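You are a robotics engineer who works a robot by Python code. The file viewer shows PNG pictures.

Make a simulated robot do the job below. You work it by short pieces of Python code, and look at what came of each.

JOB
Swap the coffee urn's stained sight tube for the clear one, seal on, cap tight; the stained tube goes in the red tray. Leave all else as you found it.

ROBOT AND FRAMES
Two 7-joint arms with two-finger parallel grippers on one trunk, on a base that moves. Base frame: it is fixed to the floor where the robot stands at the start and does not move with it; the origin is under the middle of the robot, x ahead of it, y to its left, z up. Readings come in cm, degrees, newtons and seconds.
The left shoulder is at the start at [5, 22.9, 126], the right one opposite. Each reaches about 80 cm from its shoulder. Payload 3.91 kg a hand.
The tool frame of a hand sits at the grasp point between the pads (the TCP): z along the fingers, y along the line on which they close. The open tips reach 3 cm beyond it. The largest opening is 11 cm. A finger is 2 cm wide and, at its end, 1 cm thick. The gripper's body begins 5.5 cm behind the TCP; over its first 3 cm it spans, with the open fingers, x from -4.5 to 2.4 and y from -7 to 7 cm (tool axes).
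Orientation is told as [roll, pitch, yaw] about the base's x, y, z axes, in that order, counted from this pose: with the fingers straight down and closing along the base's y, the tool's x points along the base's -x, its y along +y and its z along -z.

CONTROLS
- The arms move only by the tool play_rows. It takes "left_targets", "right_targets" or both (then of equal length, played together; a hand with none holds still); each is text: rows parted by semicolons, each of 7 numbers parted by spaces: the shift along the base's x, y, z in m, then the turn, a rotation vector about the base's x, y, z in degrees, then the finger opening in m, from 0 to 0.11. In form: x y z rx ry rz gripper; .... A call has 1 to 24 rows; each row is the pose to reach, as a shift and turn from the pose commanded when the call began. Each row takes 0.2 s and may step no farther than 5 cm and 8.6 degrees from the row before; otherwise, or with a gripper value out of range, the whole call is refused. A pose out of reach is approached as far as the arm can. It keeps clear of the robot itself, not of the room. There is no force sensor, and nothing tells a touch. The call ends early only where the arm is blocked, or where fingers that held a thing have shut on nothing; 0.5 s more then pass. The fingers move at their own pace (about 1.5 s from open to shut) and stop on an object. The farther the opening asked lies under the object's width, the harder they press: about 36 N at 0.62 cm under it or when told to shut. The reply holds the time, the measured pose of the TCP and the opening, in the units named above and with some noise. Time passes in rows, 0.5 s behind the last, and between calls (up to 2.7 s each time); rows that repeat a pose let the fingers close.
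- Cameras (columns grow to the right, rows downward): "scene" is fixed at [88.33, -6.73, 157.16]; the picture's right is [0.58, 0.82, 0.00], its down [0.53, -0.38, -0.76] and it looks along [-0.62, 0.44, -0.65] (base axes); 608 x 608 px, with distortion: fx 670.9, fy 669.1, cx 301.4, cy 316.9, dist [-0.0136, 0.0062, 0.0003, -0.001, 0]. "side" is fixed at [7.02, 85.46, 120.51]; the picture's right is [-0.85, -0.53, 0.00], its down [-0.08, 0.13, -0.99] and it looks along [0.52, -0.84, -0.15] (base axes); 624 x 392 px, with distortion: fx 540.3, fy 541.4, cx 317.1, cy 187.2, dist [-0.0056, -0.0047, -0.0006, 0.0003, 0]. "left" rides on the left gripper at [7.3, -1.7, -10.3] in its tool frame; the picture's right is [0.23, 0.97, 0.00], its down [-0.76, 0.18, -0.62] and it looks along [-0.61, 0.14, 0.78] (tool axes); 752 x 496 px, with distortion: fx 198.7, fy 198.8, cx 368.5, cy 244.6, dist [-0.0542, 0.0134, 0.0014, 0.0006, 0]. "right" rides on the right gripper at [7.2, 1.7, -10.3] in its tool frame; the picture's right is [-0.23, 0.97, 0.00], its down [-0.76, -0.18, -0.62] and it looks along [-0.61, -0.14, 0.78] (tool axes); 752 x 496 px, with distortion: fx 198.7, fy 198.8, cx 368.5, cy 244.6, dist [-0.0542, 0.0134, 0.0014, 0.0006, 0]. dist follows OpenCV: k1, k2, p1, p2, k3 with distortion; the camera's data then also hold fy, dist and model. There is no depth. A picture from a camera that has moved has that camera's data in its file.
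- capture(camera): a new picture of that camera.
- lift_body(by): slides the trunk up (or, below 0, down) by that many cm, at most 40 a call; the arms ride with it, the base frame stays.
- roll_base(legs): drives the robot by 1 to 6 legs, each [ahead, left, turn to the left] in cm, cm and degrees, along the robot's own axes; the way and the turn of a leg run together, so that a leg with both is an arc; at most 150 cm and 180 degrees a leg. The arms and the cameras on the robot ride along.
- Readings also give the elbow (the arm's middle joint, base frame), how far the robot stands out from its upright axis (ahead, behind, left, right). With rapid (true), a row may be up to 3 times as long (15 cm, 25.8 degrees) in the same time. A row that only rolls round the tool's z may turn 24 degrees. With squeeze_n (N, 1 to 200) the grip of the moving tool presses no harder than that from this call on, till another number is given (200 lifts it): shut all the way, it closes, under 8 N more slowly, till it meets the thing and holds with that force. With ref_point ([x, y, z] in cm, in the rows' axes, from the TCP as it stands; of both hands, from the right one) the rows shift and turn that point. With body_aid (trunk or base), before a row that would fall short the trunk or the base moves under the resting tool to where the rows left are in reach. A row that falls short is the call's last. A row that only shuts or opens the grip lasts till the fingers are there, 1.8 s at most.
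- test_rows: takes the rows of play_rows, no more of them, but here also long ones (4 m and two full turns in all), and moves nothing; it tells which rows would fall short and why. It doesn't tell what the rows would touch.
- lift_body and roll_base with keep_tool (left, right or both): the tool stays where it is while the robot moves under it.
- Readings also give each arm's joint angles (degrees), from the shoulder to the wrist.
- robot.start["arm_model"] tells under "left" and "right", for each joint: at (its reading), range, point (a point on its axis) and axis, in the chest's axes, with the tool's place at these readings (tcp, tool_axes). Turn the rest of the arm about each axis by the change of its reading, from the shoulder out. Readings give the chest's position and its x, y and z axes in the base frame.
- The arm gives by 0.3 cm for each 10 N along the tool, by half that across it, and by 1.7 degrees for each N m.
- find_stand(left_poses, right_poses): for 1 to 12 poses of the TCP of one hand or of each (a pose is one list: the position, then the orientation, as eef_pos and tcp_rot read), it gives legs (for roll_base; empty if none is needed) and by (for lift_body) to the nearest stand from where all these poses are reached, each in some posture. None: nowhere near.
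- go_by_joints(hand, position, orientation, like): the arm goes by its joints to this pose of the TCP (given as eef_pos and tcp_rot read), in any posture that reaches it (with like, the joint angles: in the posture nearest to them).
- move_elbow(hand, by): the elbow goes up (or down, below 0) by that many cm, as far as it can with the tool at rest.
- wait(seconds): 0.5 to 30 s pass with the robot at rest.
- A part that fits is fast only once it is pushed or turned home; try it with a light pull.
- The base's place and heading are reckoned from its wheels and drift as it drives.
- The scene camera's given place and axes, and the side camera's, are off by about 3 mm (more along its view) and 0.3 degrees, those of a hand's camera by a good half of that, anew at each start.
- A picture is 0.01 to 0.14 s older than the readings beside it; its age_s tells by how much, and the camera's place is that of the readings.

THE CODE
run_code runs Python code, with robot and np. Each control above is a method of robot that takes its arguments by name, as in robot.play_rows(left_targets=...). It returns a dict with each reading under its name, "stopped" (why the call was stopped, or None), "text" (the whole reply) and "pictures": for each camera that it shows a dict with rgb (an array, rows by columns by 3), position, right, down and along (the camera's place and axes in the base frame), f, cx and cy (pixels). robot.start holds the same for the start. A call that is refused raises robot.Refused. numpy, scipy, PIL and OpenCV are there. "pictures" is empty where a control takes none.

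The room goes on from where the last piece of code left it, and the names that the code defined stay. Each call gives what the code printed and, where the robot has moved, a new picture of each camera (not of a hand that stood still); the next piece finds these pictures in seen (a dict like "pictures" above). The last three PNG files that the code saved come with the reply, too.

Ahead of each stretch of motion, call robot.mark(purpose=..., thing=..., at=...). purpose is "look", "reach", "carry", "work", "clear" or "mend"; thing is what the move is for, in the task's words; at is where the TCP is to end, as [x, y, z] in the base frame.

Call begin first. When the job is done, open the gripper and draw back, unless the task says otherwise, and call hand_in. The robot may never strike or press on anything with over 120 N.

Request:
begin()

```text
The code runs in /workdir/runs/start0.
time: 0.0
left_eef_pos: [26.42, 38.44, 116.08]
left_tcp_rot: [0.1, -0.1, 0.1]
left_opening: 11.01
left_joint angles: [33.7, 116.8, -25.4, 133.3, 113.6, -82.9, 28.4]
left_elbow: [-0.72, 51.05, 138.13]
right_eef_pos: [28.62, 4.12, 111.3]
right_tcp_rot: [0.0, 0.0, 0.0]
right_opening: 11.0
right_joint angles: [88.1, 6.7, -80.2, 115.1, -87.6, 99.4, -71.5]
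right_elbow: [36.08, -24.69, 125.2]
trunk travel left (down, up): [-48.0, 2.3]
robot x, y, heading: [-0.27, -0.08, 0.1]
stands out: [41.6, 29.5, 58.2, 30.8]
chest position: [0.05, 0.01, 126.07]
chest axes: [[1.0, 0.0, 0.0], [0.0, 1.0, 0.0], [0.0, 0.0, 1.0]]
at 0 s; pictures: scene, right, left, side
```

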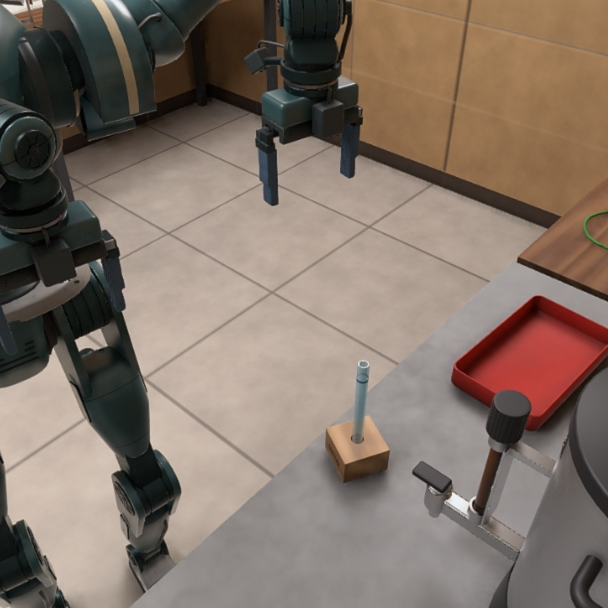

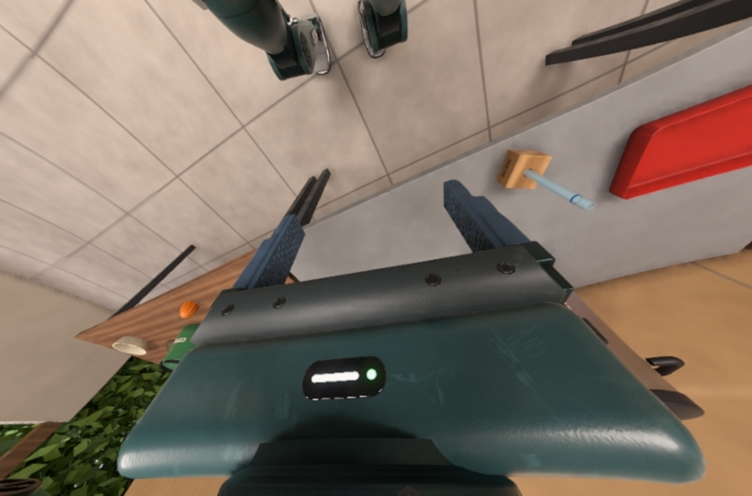

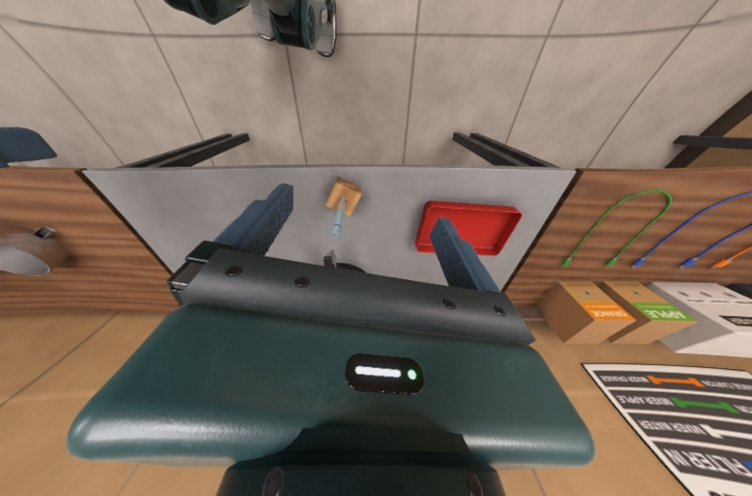

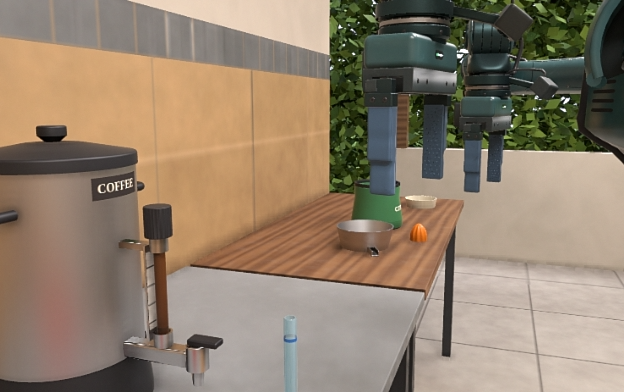

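```python
from PIL import Image
import cv2, json
print(robot.start.keys())
P = robot.start['pictures']
for k,v in P.items():
    print(k, {a:(b if a!='rgb' else b.shape) for a,b in v.items()})
def crop(p, box, s, name):
    im = Image.fromarray(p['rgb']).crop(box)
    im = im.resize((im.width*s, im.height*s), Image.BICUBIC); im.save(name)
crop(P['scene'],(400,370,580,580),5,'a.png')
crop(P['side'],(100,190,240,392),5,'b.png')
crop(P['scene'],(310,345,410,495),6,'c.png')
print(robot.start['arm_model'])
print([m for m in dir(robot) if not m.startswith('_')])
```

```text
dict_keys(['stopped', 'text', 'time', 'left_eef_pos', 'left_tcp_rot', 'left_opening', 'left_joint angles', 'left_elbow', 'right_eef_pos', 'right_tcp_rot', 'right_opening', 'right_joint angles', 'right_elbow', 'trunk travel left (down, up)', 'robot x, y, heading', 'stands out', 'chest position', 'chest axes', 'pictures', 'arm_model'])
scene {'position': array([ 88.33,  -6.73, 157.16]), 'right': array([0.5792, 0.8152, 0.    ]), 'down': array([ 0.53  , -0.3766, -0.7597]), 'along': array([-0.6193,  0.4401, -0.6502]), 'f': 670.9, 'cx': 301.4, 'cy': 316.9, 'fy': 669.1, 'dist': array([-0.0136,  0.0062,  0.0003, -0.001 ,  0.    ]), 'model': 'radial', 'age_s': 0.092, 'rgb': (608, 608, 3)}
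right {'position': array([ 21.19,   5.78, 121.56]), 'right': array([ 2.282e-01,  9.736e-01, -1.000e-04]), 'down': array([ 0.7613, -0.1784,  0.6234]), 'along': array([ 0.607 , -0.1423, -0.7819]), 'f': 198.7, 'cx': 368.5, 'cy': 244.6, 'fy': 198.8, 'dist': array([-0.0542,  0.0134,  0.0014,  0.0006,  0.    ]), 'model': 'radial', 'age_s': 0.095, 'rgb': (496, 752, 3)}
left {'position': array([ 19.11,  36.73, 126.43]), 'right': array([-0.2279,  0.9737,  0.0016]), 'down': array([0.7606, 0.1769, 0.6247]), 'along': array([ 0.6079,  0.1437, -0.7809]), 'f': 198.7, 'cx': 368.5, 'cy': 244.6, 'fy': 198.8, 'dist': array([-0.0542,  0.0134,  0.0014,  0.0006,  0.    ]), 'model': 'radial', 'age_s': 0.086, 'rgb': (496, 752, 3)}
side {'position': array([  7.02,  85.46, 120.51]), 'right': array([-0.8477, -0.5305,  0.    ]), 'down': array([-0.0811,  0.1296, -0.9883]), 'along': array([ 0.5243, -0.8377, -0.1528]), 'f': 540.3, 'cx': 317.1, 'cy': 187.2, 'fy': 541.4, 'dist': array([-0.0056, -0.0047, -0.0006,  0.0003,  0.    ]), 'model': 'radial', 'age_s': 0.088, 'rgb': (392, 624, 3)}
{'left': {'at': [33.69, 116.8, -25.35, 133.3, 113.57, -82.87, 28.39], 'range': [[-66.0, 170.0], [-23.0, 147.0], [-147.0, 147.0], [2.0, 144.0], [-164.0, 164.0], [-115.0, 115.0], [-172.0, 172.0]], 'point': [[5.0, 16.46, 0.0], [5.0, 22.9, 0.0], [2.67, 31.2, 3.49], [-0.83, 50.96, 11.99], [8.51, 47.99, 11.6], [26.32, 38.37, 9.08], [26.33, 38.38, 3.58]], 'axis': [[0.0, -1.0, 0.0], [0.832, 0.0, 0.5548], [0.2501, -0.8926, -0.3751], [0.0912, 0.4074, -0.9087], [-0.873, 0.4717, 0.1238], [-0.4755, -0.8797, -0.002], [-0.0012, -0.0017, 1.0]], 'slides': [False, False, False, False, False, False, False], 'tcp': [26.35, 38.4, -9.92], 'tool_axes': [[-1.0, 0.0, -0.0012], [0.0, 1.0, 0.0017], [0.0012, 0.0017, -1.0]]}, 'right': {'at': [88.11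, 6.7, -80.24, 115.15, -87.63, 99.43, -71.52], 'range': [[-66.0, 170.0], [-23.0, 147.0], [-147.0, 147.0], [2.0, 144.0], [-164.0, 164.0], [-115.0, 115.0], [-172.0, 172.0]], 'point': [[5.0, -16.46, 0.0], [5.0, -22.9, 0.0], [14.23, -23.99, -0.3], [36.01, -24.56, -0.68], [34.91, -14.96, 0.97], [28.53, 4.13, 4.31], [28.53, 4.13, -1.19]], 'axis': [[0.0, -1.0, 0.0], [-0.033, 0.0, -0.9995], [0.9926, -0.1167, -0.0328], [0.0127, -0.1684, 0.9856], [-0.3127, 0.9356, 0.1639], [-0.9484, -0.3169, 0.0], [0.0, 0.0, -1.0]], 'slides': [False, False, False, False, False, False, False], 'tcp': [28.53, 4.13, -14.69], 'tool_axes': [[-1.0, 0.0001, 0.0], [0.0001, 1.0, 0.0], [0.0, 0.0, -1.0]]}}
['Refused', 'start']
at 0 s; pictures: a.png, b.png, c.png
```

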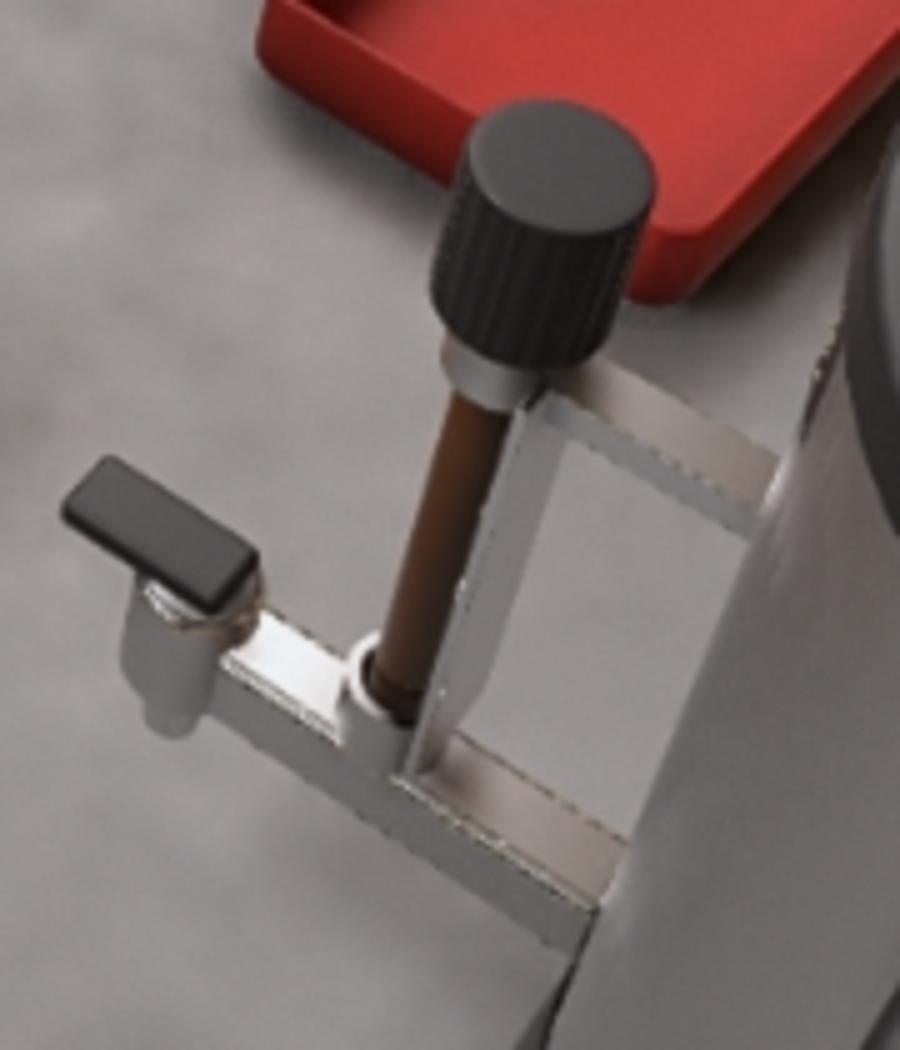

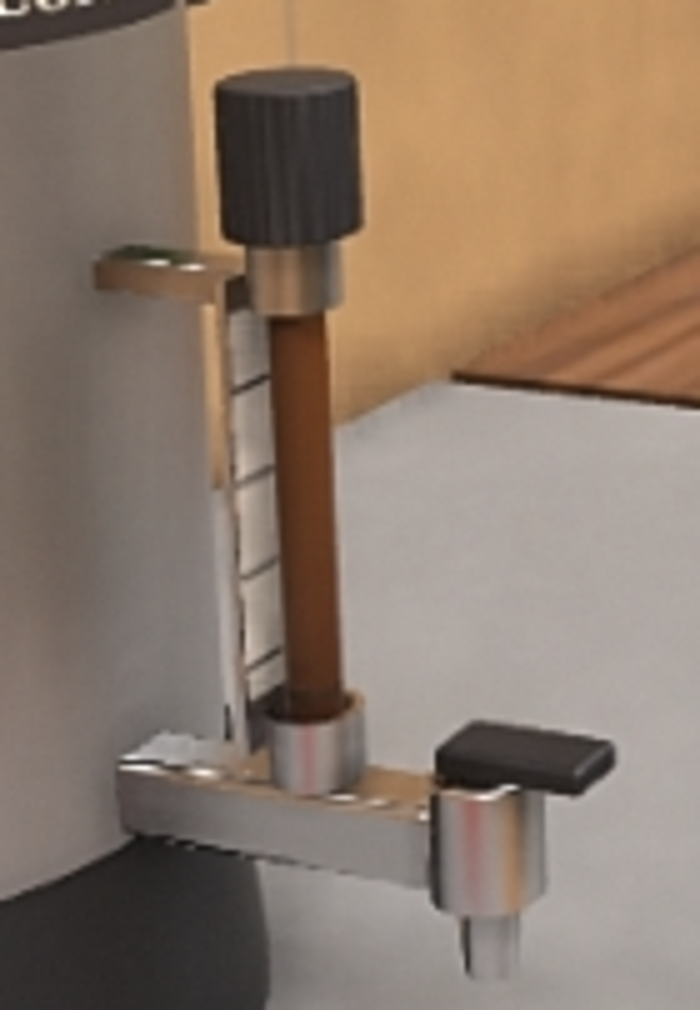

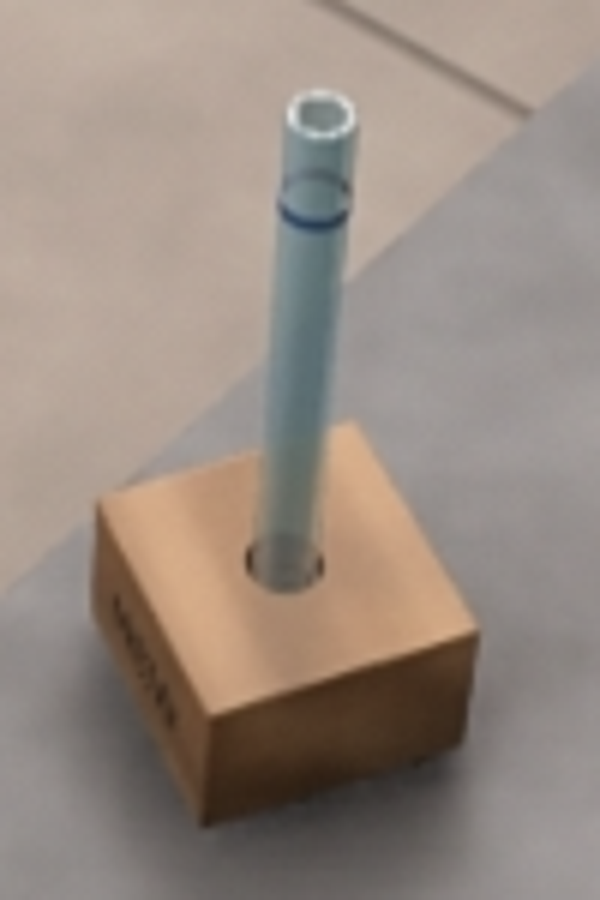

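```python
def K(p): return np.array([[p['f'],0,p['cx']],[0,p.get('fy',p['f']),p['cy']],[0,0,1.]])
def ray(p,u,v):
    x,y = cv2.undistortPointsIter(np.array([[[u,v]]],float),K(p),np.array(p['dist'],float),None,None,(3,100,1e-9))[0,0]
    d = np.array(p['right'])*x+np.array(p['down'])*y+np.array(p['along'])
    return np.array(p['position'],float), d/np.linalg.norm(d)
def proj(p,X):
    X=np.atleast_2d(np.array(X,float))-p['position']
    Xc=np.stack([X@p['right'],X@p['down'],X@p['along']],1)
    return cv2.projectPoints(Xc,np.zeros(3),np.zeros(3),K(p),np.array(p['dist'],float))[0][:,0]
def tri(*obs):
    A=np.zeros((3,3));b=np.zeros(3);rs=[]
    for p,u,v in obs:
        o,d=ray(p,u,v);M=np.eye(3)-np.outer(d,d);A+=M;b+=M@o;rs.append((o,M))
    X=np.linalg.solve(A,b)
    return X.round(2),[round(float(np.linalg.norm(M@(X-o))),2) for o,M in rs]
def onz(p,u,v,z):
    o,d=ray(p,u,v);return (o+d*(z-o[2])/d[2]).round(2)
def avg(cam,n=6):
    ps=[robot.capture(camera=cam)['pictures'][cam] for i in range(n)]
    q=dict(ps[0]);q['rgb']=np.mean([p['rgb'].astype(float) for p in ps],0).round().astype(np.uint8)
    for k in ['position','right','down','along']: q[k]=np.mean([p[k] for p in ps],0)
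    return q
from PIL import ImageDraw
def crop(p, box, s, name, grid=10, pts=None, gamma=1.0):
    a=p['rgb']
    if gamma!=1: a=(255*(a/255.)**gamma).astype(np.uint8)
    im = Image.fromarray(a).crop(box)
    im = im.resize((im.width*s, im.height*s), Image.BICUBIC)
    d=ImageDraw.Draw(im)
    if grid:
        for u in range((box[0]//grid+1)*grid,box[2],grid):
            x=(u-box[0]+.5)*s; d.line([x,0,x,8],fill=(255,255,0)); d.text((x-8,9),str(u),fill=(255,255,0))
        for v in range((box[1]//grid+1)*grid,box[3],grid):
            y=(v-box[1]+.5)*s; d.line([0,y,8,y],fill=(255,255,0)); d.text((10,y-5),str(v),fill=(255,255,0))
    if pts is not None:
        for u,v in pts:
            x=(u-box[0]+.5)*s;y=(v-box[1]+.5)*s; d.ellipse([x-1,y-1,x+1,y+1],fill=(0,255,0))
    im.save(name)
S0=avg('scene');D0=avg('side');R0=avg('right');L0=avg('left')
crop(S0,(470,380,550,480),10,'a.png')
crop(D0,(125,195,195,275),12,'b.png')
crop(D0,(260,300,320,392),10,'c.png')
```

```text
at 0 s; pictures: a.png, b.png, c.png
```

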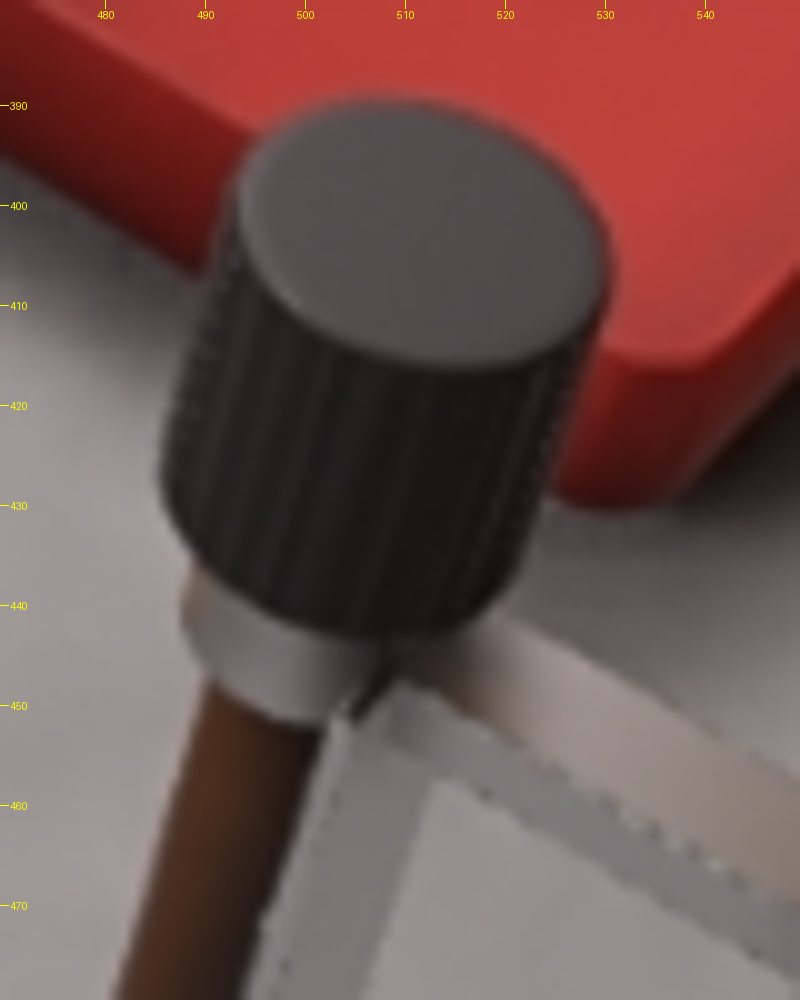

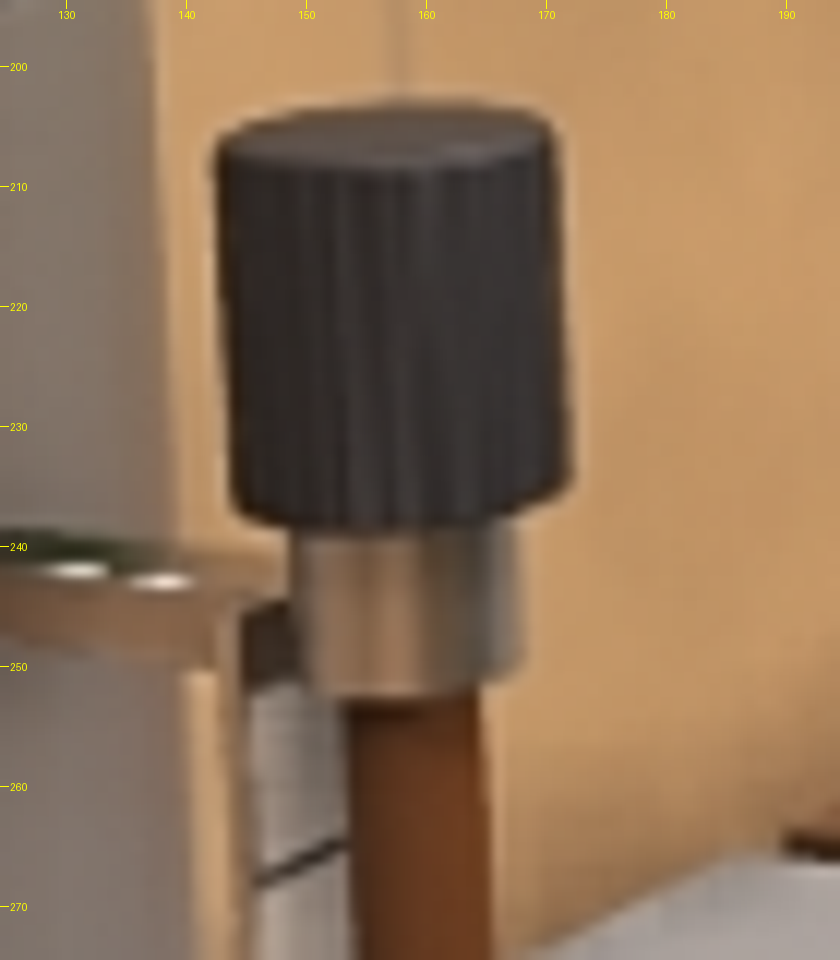

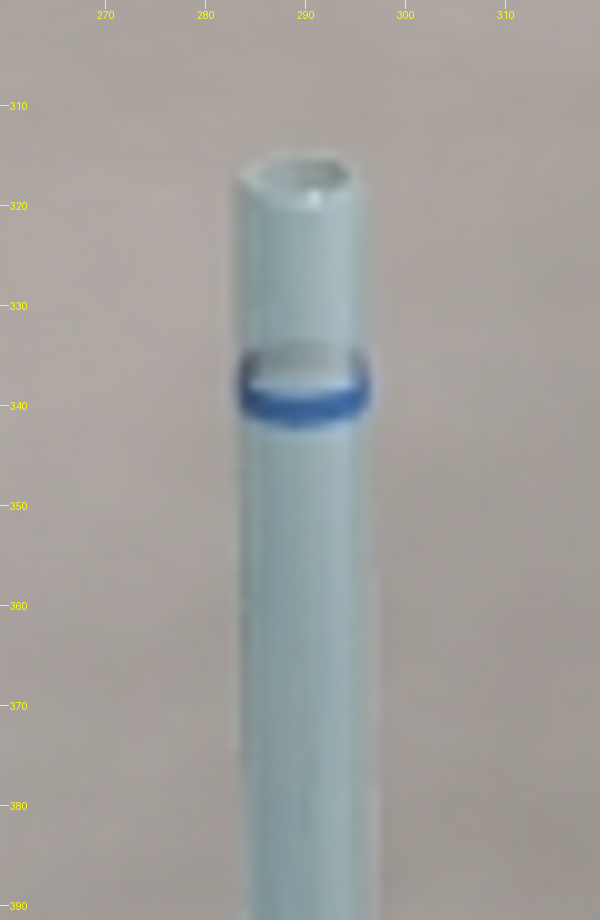

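```python
crop(S0,(315,350,400,490),8,'a.png')
crop(R0,(490,135,610,225),8,'b.png')
crop(L0,(310,165,380,280),9,'c.png')
print('cap top',tri((S0,511.8,402.6),(D0,156.6,205.8)))
print('clear top',tri((S0,362.9,363.6),(D0,289.5,317)))
```

```text
cap top (array([ 63.42,  36.52, 106.99]), [0.25, 0.25])
clear top (array([41.98, 35.93, 95.68]), [0.1, 0.1])
at 0 s; pictures: a.png, b.png, c.png
```

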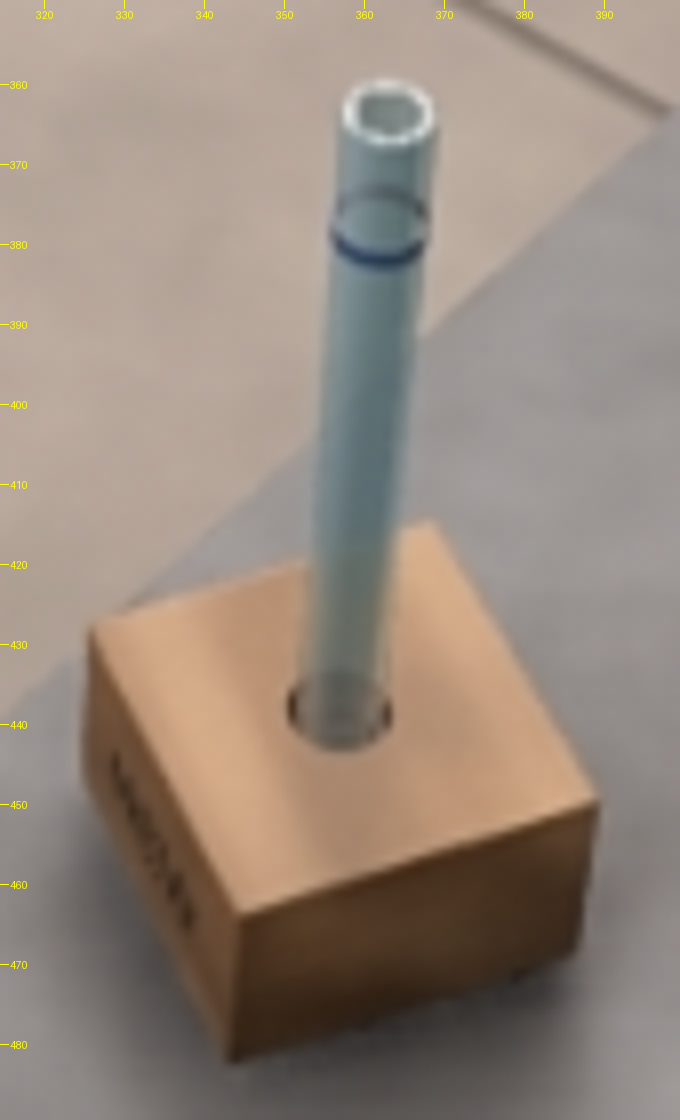

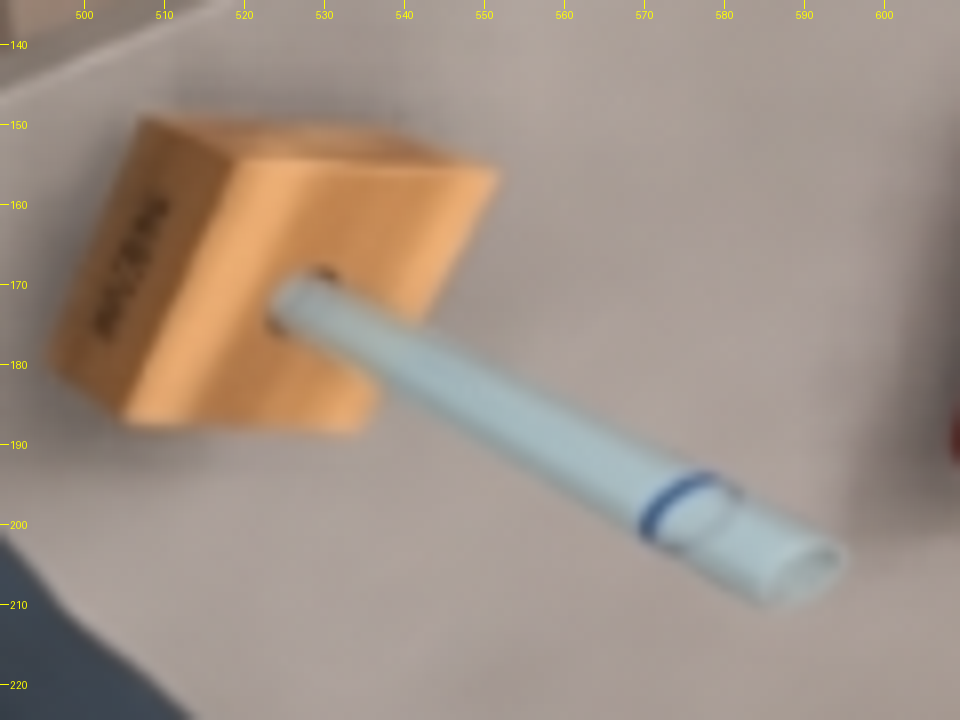

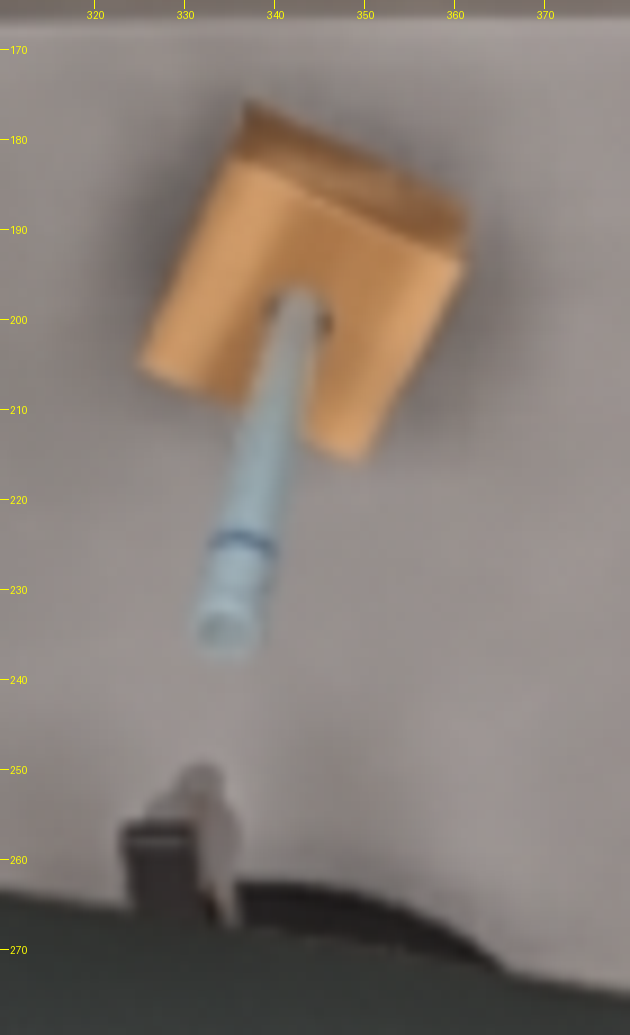

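```python
print('clear top',tri((S0,362.9,363.6),(D0,289.5,317),(R0,589.8,206.2),(L0,334.6,234.5)))
print('clear top LR',tri((R0,589.8,206.2),(L0,334.6,234.5)))
print('hole',tri((S0,356.9,438.3),(R0,527,172.2),(L0,342.7,199.6)))
for n,o in dict(a=((325.6,427.8),(519.5,154.3),(335.3,181.3)),b=((368.5,414.5),(552,155.8),(361.3,193.7)),c=((389.5,449.3),(534.3,188.7),(349.5,216.2)),d=((344.7,463.8),(504.7,187.3),(324.5,205.3))).items():
    print(n,tri((S0,*o[0]),(R0,*o[1]),(L0,*o[2])))
print('a bottom',tri((S0,324.6,447),(R0,507,149),(L0,336.8,175.5)))
print('d bottom',tri((S0,343,482.5),(R0,495,179.5)))
def zat(p,u,v,xy):
    o,d=ray(p,u,v);t=(np.array(xy)-o[:2])@d[:2]/(d[:2]@d[:2]);return (o+t*d).round(2)
ax=(63.42,36.52)
for n,uv in dict(capL=(142.3,207),capR=(171,205),capbot=(158,235.6),ringL=(149.5,250),ringR=(168.3,249),tubeL=(154,270),tubeR=(165.5,270)).items(): print(n,zat(D0,*uv,ax))
crop(D0,(115,305,230,392),8,'a.png')
crop(S0,(400,440,540,570),7,'b.png')
crop(S0,(440,280,608,440),6,'c.png')
```

```text
clear top (array([42.04, 35.68, 95.58]), [0.32, 0.03, 0.31, 0.2])
clear top LR (array([42.01, 35.53, 95.48]), [0.2, 0.2])
hole (array([42.07, 35.69, 80.35]), [0.35, 0.38, 0.25])
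a (array([37.81, 33.23, 80.32]), [0.31, 0.31, 0.2])
b (array([39.52, 39.96, 80.33]), [0.37, 0.34, 0.23])
c (array([46.37, 38.19, 80.43]), [0.33, 0.38, 0.26])
d (array([44.61, 31.41, 80.44]), [0.33, 0.38, 0.29])
a bottom (array([37.88, 33.09, 76.02]), [0.32, 0.39, 0.29])
d bottom (array([44.4 , 31.71, 75.55]), [0.23, 0.23])
capL [ 64.45  37.75 106.87]
capR [ 61.99  34.96 106.94]
capbot [ 63.26  36.34 102.81]
ringL [ 64.04  37.25 100.9 ]
ringR [ 62.41  35.4  100.85]
tubeL [63.75 36.9  98.05]
tubeR [62.75 35.76 97.91]
at 0 s; pictures: a.png, b.png, c.png
```

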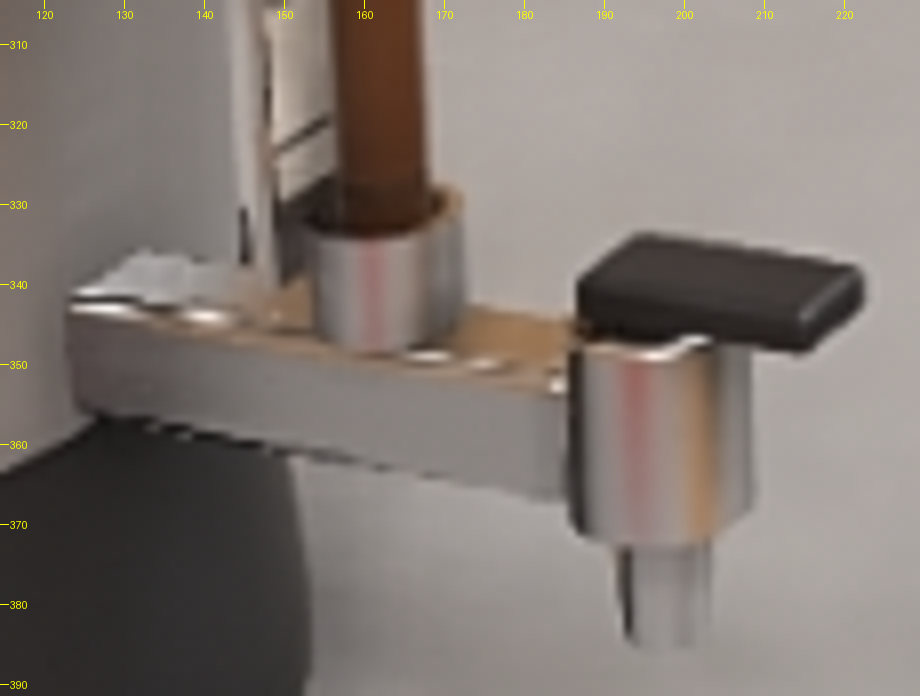

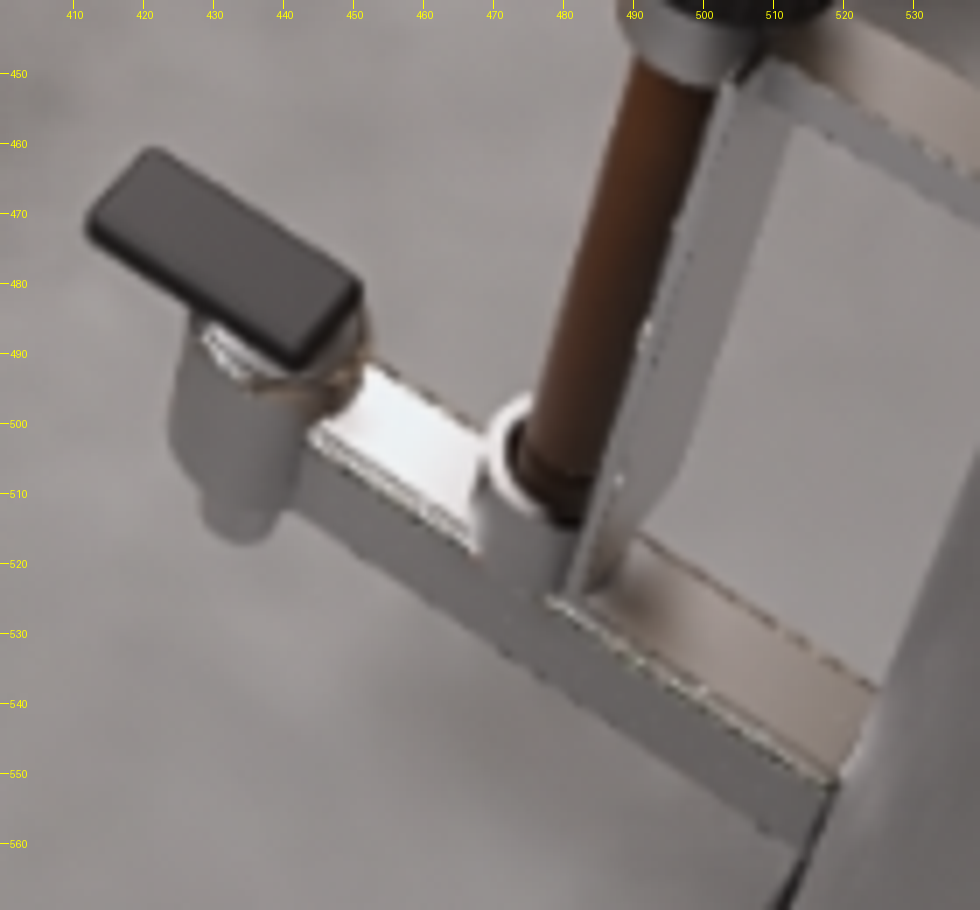

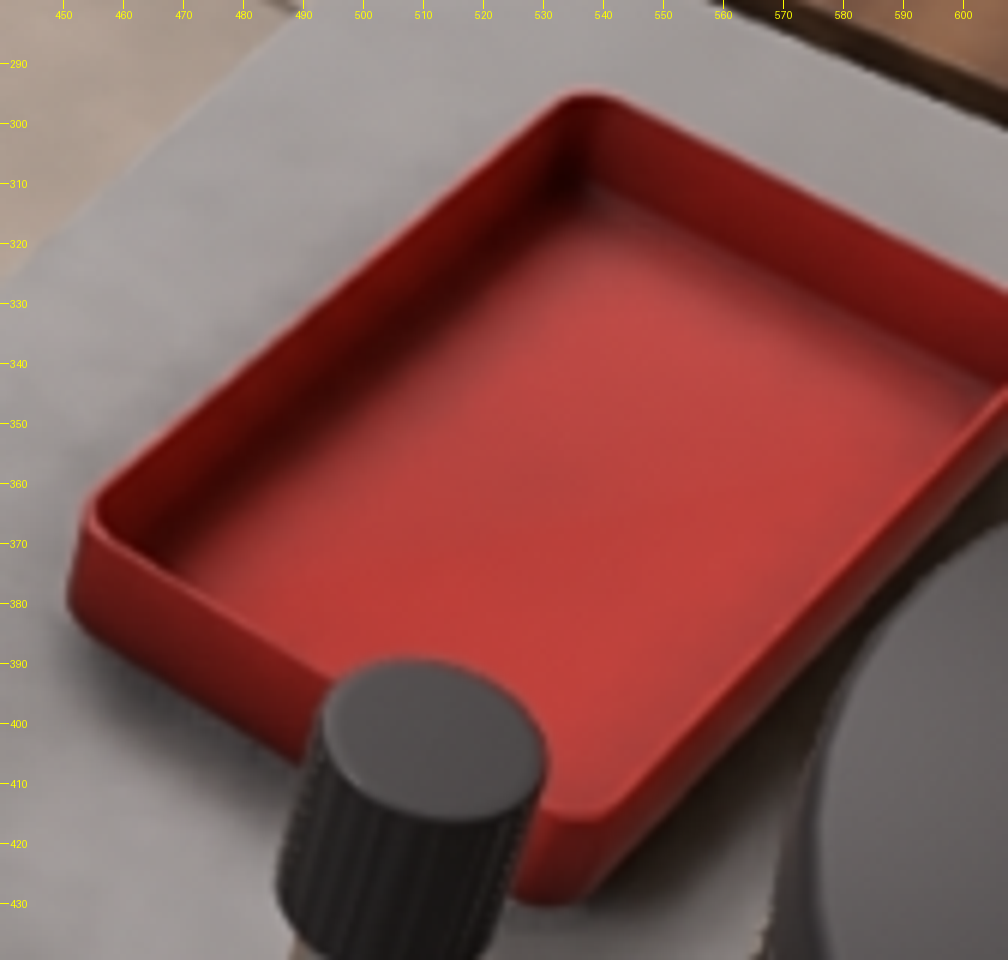

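```python
print('socket top',tri((S0,479,505),(D0,162.5,330.6)))
print('socket bottom',zat(D0,163.3,345,ax))
print('pipe at urn',onz(S0,519,552,88.1),onz(S0,525.5,538,88.1),onz(D0,123,341.5,88.1),onz(S0,443.5,501.5,88.1),onz(S0,452,491.5,88.1))
print('tray', tri((S0,454,364),(L0,427,201),(R0,634,128)), tri((S0,537,295),(L0,520,208)), tri((S0,536,416),(L0,416,249),(R0,624,198)))
crop(D0,(0,110,160,260),6,'a.png')
crop(S0,(480,350,608,608),4,'b.png')
crop(L0,(400,185,540,270),7,'c.png')
```

```text
socket top (array([63.38, 36.42, 89.22]), [0.14, 0.14])
socket bottom [63.25 36.33 87.07]
pipe at urn [69.98 36.37 88.1 ] [69.23 38.34 88.1 ] [67.08 40.05 88.1 ] [60.24 34.14 88.1 ] [59.82 35.99 88.1 ]
tray (array([38.64, 58.04, 78.01]), [2.01, 0.55, 1.54]) (array([34.5 , 84.34, 78.89]), [0.98, 0.98]) (array([54.  , 60.61, 79.62]), [0.6, 0.56, 0.29])
at 0 s; pictures: a.png, b.png, c.png
```

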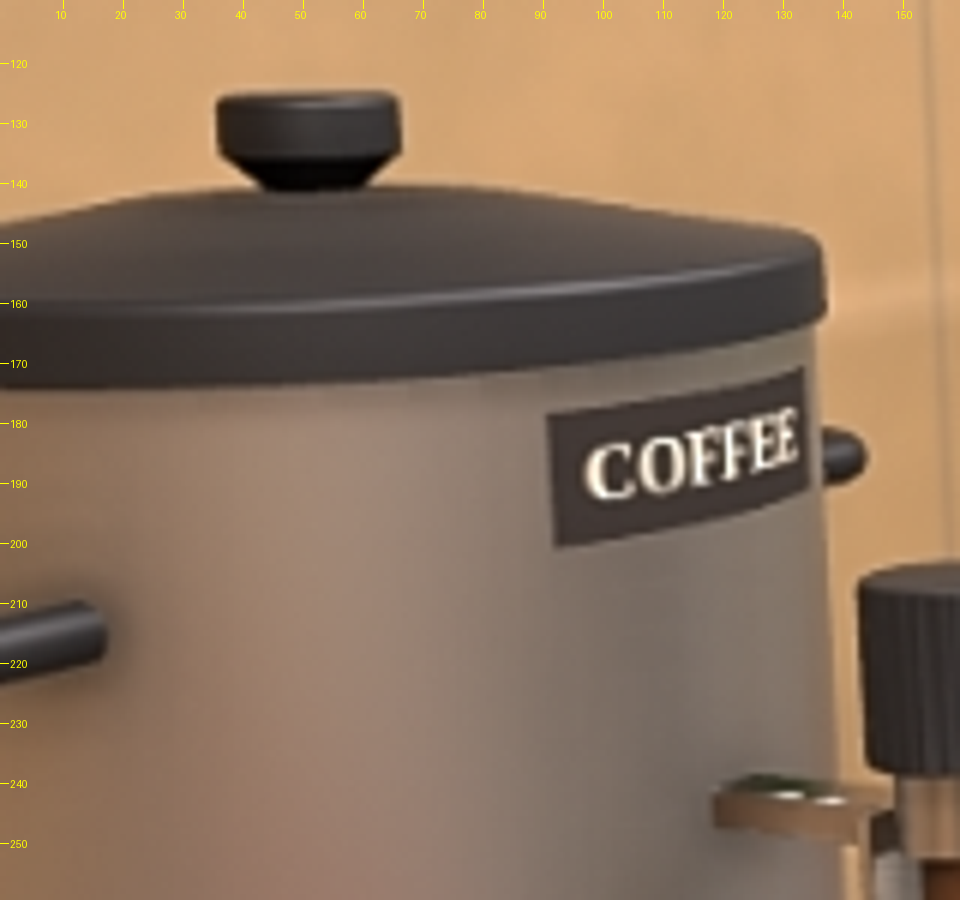

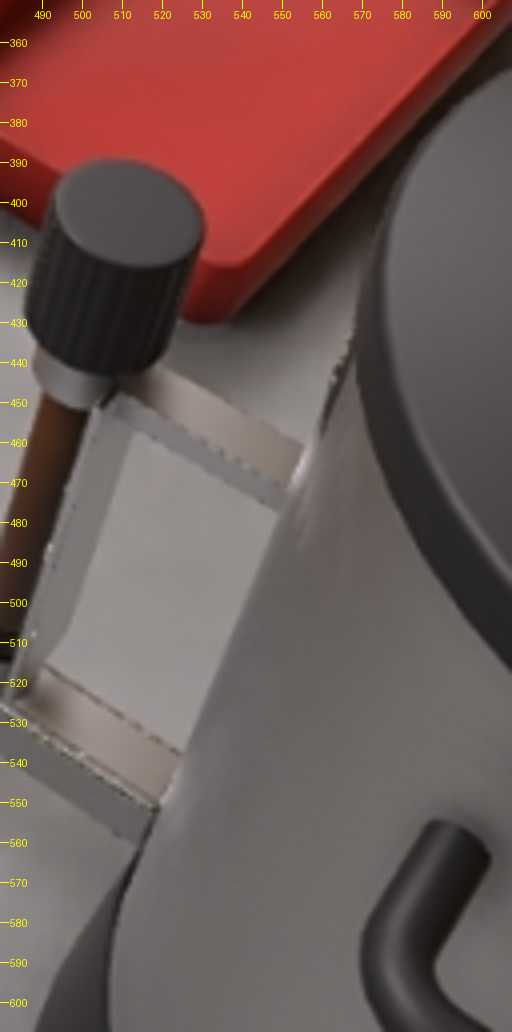

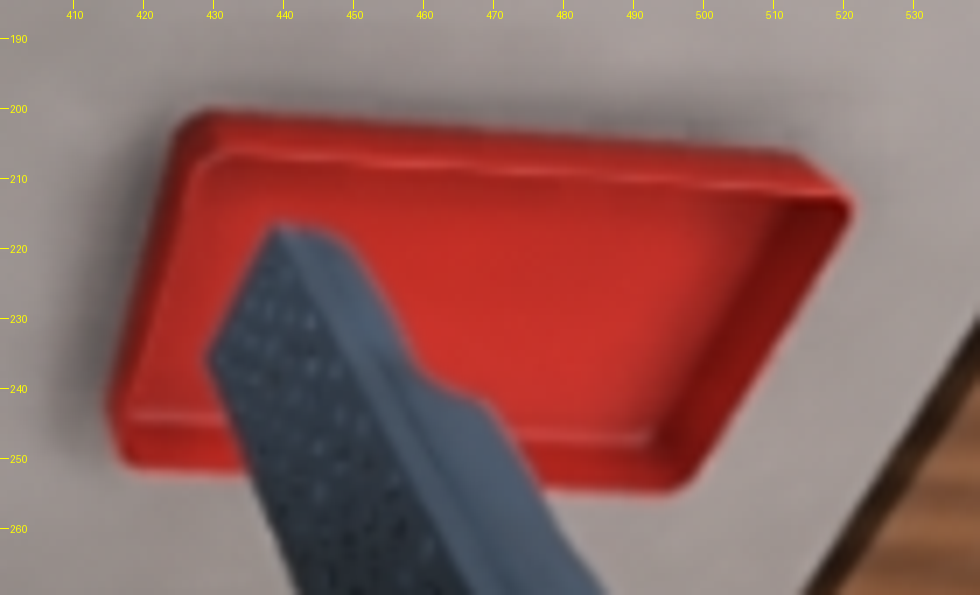

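```python
from scipy.optimize import least_squares
from scipy.spatial.transform import Rotation as Rot
print('tray', tri((S0,454.5,365),(L0,428.5,208)), tri((S0,537,295),(L0,521,213)), tri((S0,536,416),(L0,417.5,251)))
for uv in [(428.5,208),(521,213),(497,254.5),(417.5,251)]: print(onz(L0,*uv,79.8))
def circ(c,r,z,n=360):
    t=np.linspace(0,2*np.pi,n);return np.stack([c[0]+r*np.cos(t),c[1]+r*np.sin(t),np.full(n,z)],1)
obs=[(D0,[(0,160.5),(40,161),(70,160),(100,157.5),(130,153.5),(136,151),(130,148)]),(S0,[(607,367),(590,380),(578,400),(576,420),(579,445),(590,470),(607,496)])]
def res(x):
    C=circ(x[:2],x[2],x[3],1500);o=[]
    for p,l in obs:
        q=proj(p,C)
        for uv in l:o.append(np.min(np.linalg.norm(q-uv,axis=1)))
    return o
r=least_squares(res,[81,41,12,114],diff_step=1e-3);print(r.x,np.round(r.fun,1))
urn=r.x
print('gap axis->lid',np.linalg.norm(urn[:2]-ax)-urn[2],'dir',np.degrees(np.arctan2(*(urn[:2]-ax)[::-1])))
print('knob',zat(D0,51,126,urn[:2]),zat(D0,51,141,urn[:2]))
crop(D0,(340,0,624,210),4,'a.png',grid=20)
crop(S0,(220,0,400,220),5,'b.png',grid=20)
```

```text
tray (array([39.61, 57.89, 80.63]), [0.36, 0.36]) (array([35.16, 83.75, 80.1 ]), [0.44, 0.44]) (array([54.27, 60.66, 80.17]), [0.18, 0.18])
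[39.79 57.9  79.8 ]
[35.1  83.43 79.8 ]
[49.99 86.26 79.8 ]
[54.43 60.66 79.8 ]
[ 80.98342267  41.1231038   12.10109957 113.57637358] [1.3 0.3 0.7 0.7 1.5 4.1 1.1 0.5 0.2 0.5 1.  0.5 1.  0.6]
gap axis->lid 6.055507511571644 dir 14.686038885141667
knob [ 80.29  40.   117.35] [ 80.37  40.12 115.22]
at 0 s; pictures: a.png, b.png
```

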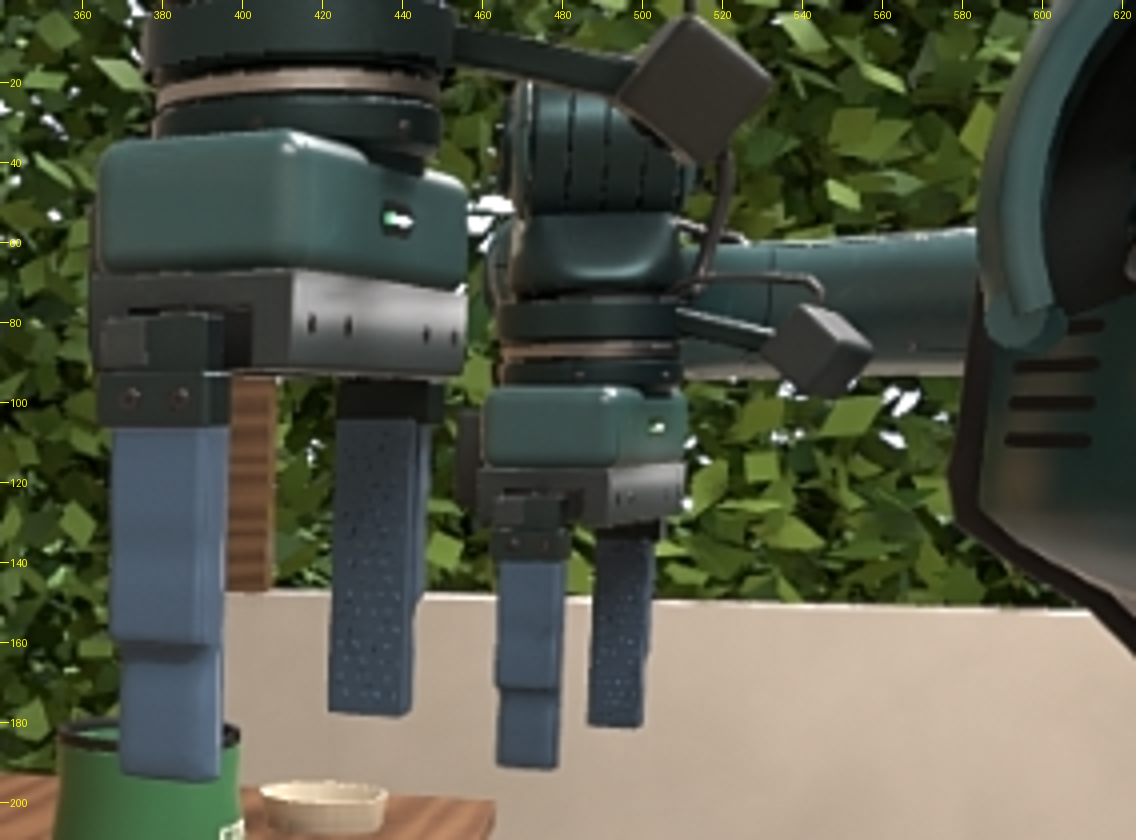

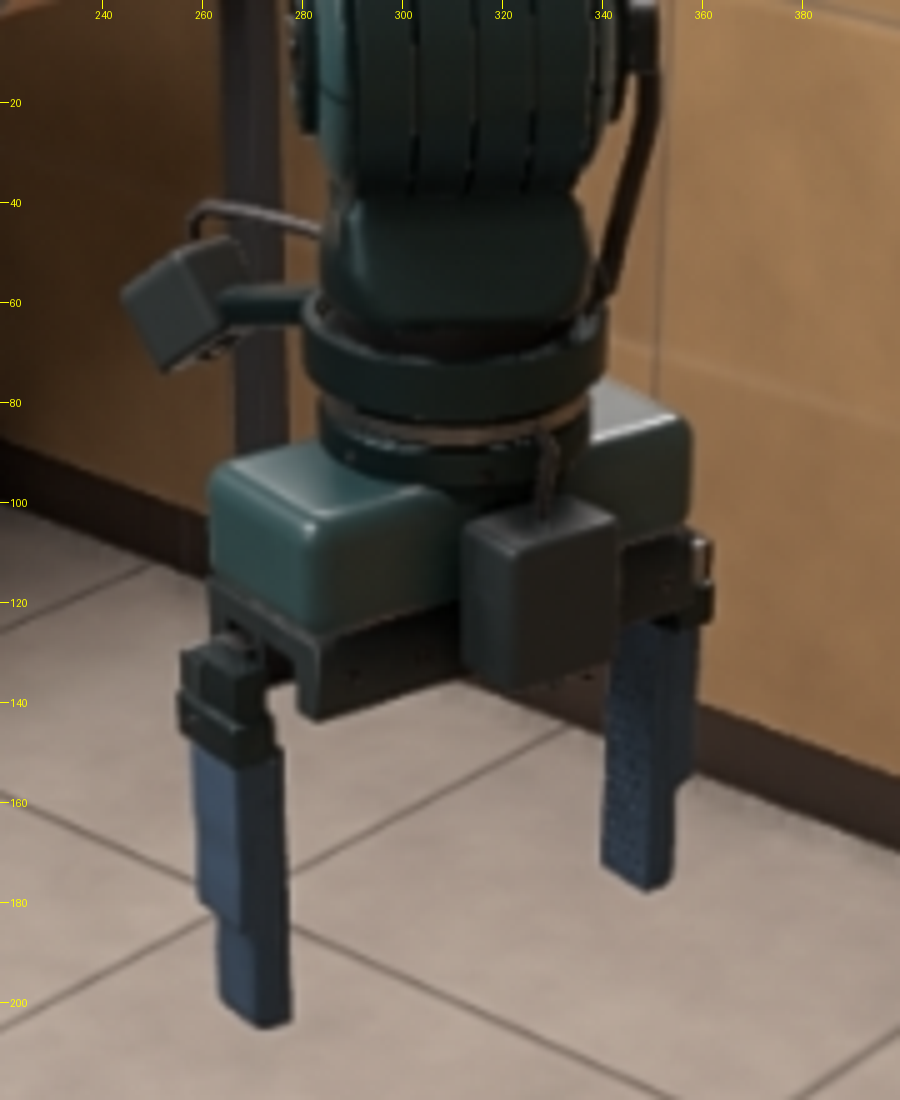

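```python
print('table edge',onz(S0,400,363,75.8),onz(S0,140,598,75.8),onz(S0,515,262,75.8),onz(L0,100,168.5,75.8),onz(L0,570,168,75.8))
R_0=np.diag([-1.,1,-1])
def Rrpy(rpy): return Rot.from_euler('xyz',rpy,degrees=True).as_matrix()@R_0
def rpyR(R): return Rot.from_matrix(R@R_0.T).as_euler('xyz',degrees=True)
AM=robot.start['arm_model']
def fk(h,q,chest=np.array([0,0,126.]),CA=np.eye(3)):
    m=AM[h];R=np.eye(3);t=np.zeros(3);pts=[]
    for i in range(7):
        p=np.array(m['point'][i]);a=np.array(m['axis'][i]);a=a/np.linalg.norm(a)
        pts.append(R@p+t)
        Ri=Rot.from_rotvec(a*np.radians(q[i]-m['at'][i])).as_matrix()
        t=t+R@(p-Ri@p);R=R@Ri
    return CA@(R@np.array(m['tcp'])+t)+chest, CA@R@np.array(m['tool_axes']).T, np.array(pts)@CA.T+chest
def ik(h,pos,R,q0,chest,w=0.002):
    rg=np.array(AM[h]['range'])
    def f(q):
        p,Rq,_=fk(h,q,chest)
        return np.r_[p-pos,Rot.from_matrix(Rq@R.T).as_rotvec()*30,w*(q-q0)]
    r=least_squares(f,np.clip(q0,rg[:,0]+.1,rg[:,1]-.1),bounds=(rg[:,0],rg[:,1]))
    return r.x,np.linalg.norm(r.fun[:6])
def boxedges(x,y,z,n=8):
    o=[]
    for a in x:
        for b in y: o+= [(a,b,c) for c in np.linspace(*z,n)]
        for c in z: o+= [(a,b,c) for b in np.linspace(*y,n)]
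    for b in y:
        for c in z: o+= [(a,b,c) for a in np.linspace(*x,n)]
    return np.array(o)
def fingers(op): return np.r_[boxedges((-1,1),(op/2,op/2+1),(0,3)),boxedges((-1,1),(-op/2,-op/2-1),(0,3))]
st=robot.start
pl=np.array(st['left_eef_pos']);Rl=Rrpy(st['left_tcp_rot'])
M=np.r_[fingers(11),boxedges((-2.4,2.4),(-5.3,5.3),(-5.5,-8.5))]@Rl.T+pl
M2=fingers(11)@Rrpy(st['right_tcp_rot']).T+st['right_eef_pos']
crop(D0,(345,20,520,210),6,'a.png',grid=20,pts=proj(D0,np.r_[M,M2]))
crop(S0,(240,60,380,220),7,'b.png',grid=20,pts=proj(S0,M))
crop(L0,(190,160,550,330),3,'c.png',grid=20,pts=proj(L0,M))
print(robot.find_stand(right_poses=[[63.4,36.5,108.3,0,0,0],[63.4,36.5,118,0,0,0]],left_poses=[[63.4,36.5,127,0,0,0],[42,35.7,97,0,0,0],[46,64,79,0,0,-80]]))
```

```text
table edge [30.71 55.11 75.8 ] [43.4   0.42 75.8 ] [22.15 94.5  75.8 ] [ 49.5  -27.87  75.8 ] [21.87 91.02 75.8 ]
{'stopped': None, 'text': 'legs: None\nby: None', 'legs': None, 'by': None, 'pictures': {}}
at 0 s; pictures: scene, side, a.png, b.png, c.png
```

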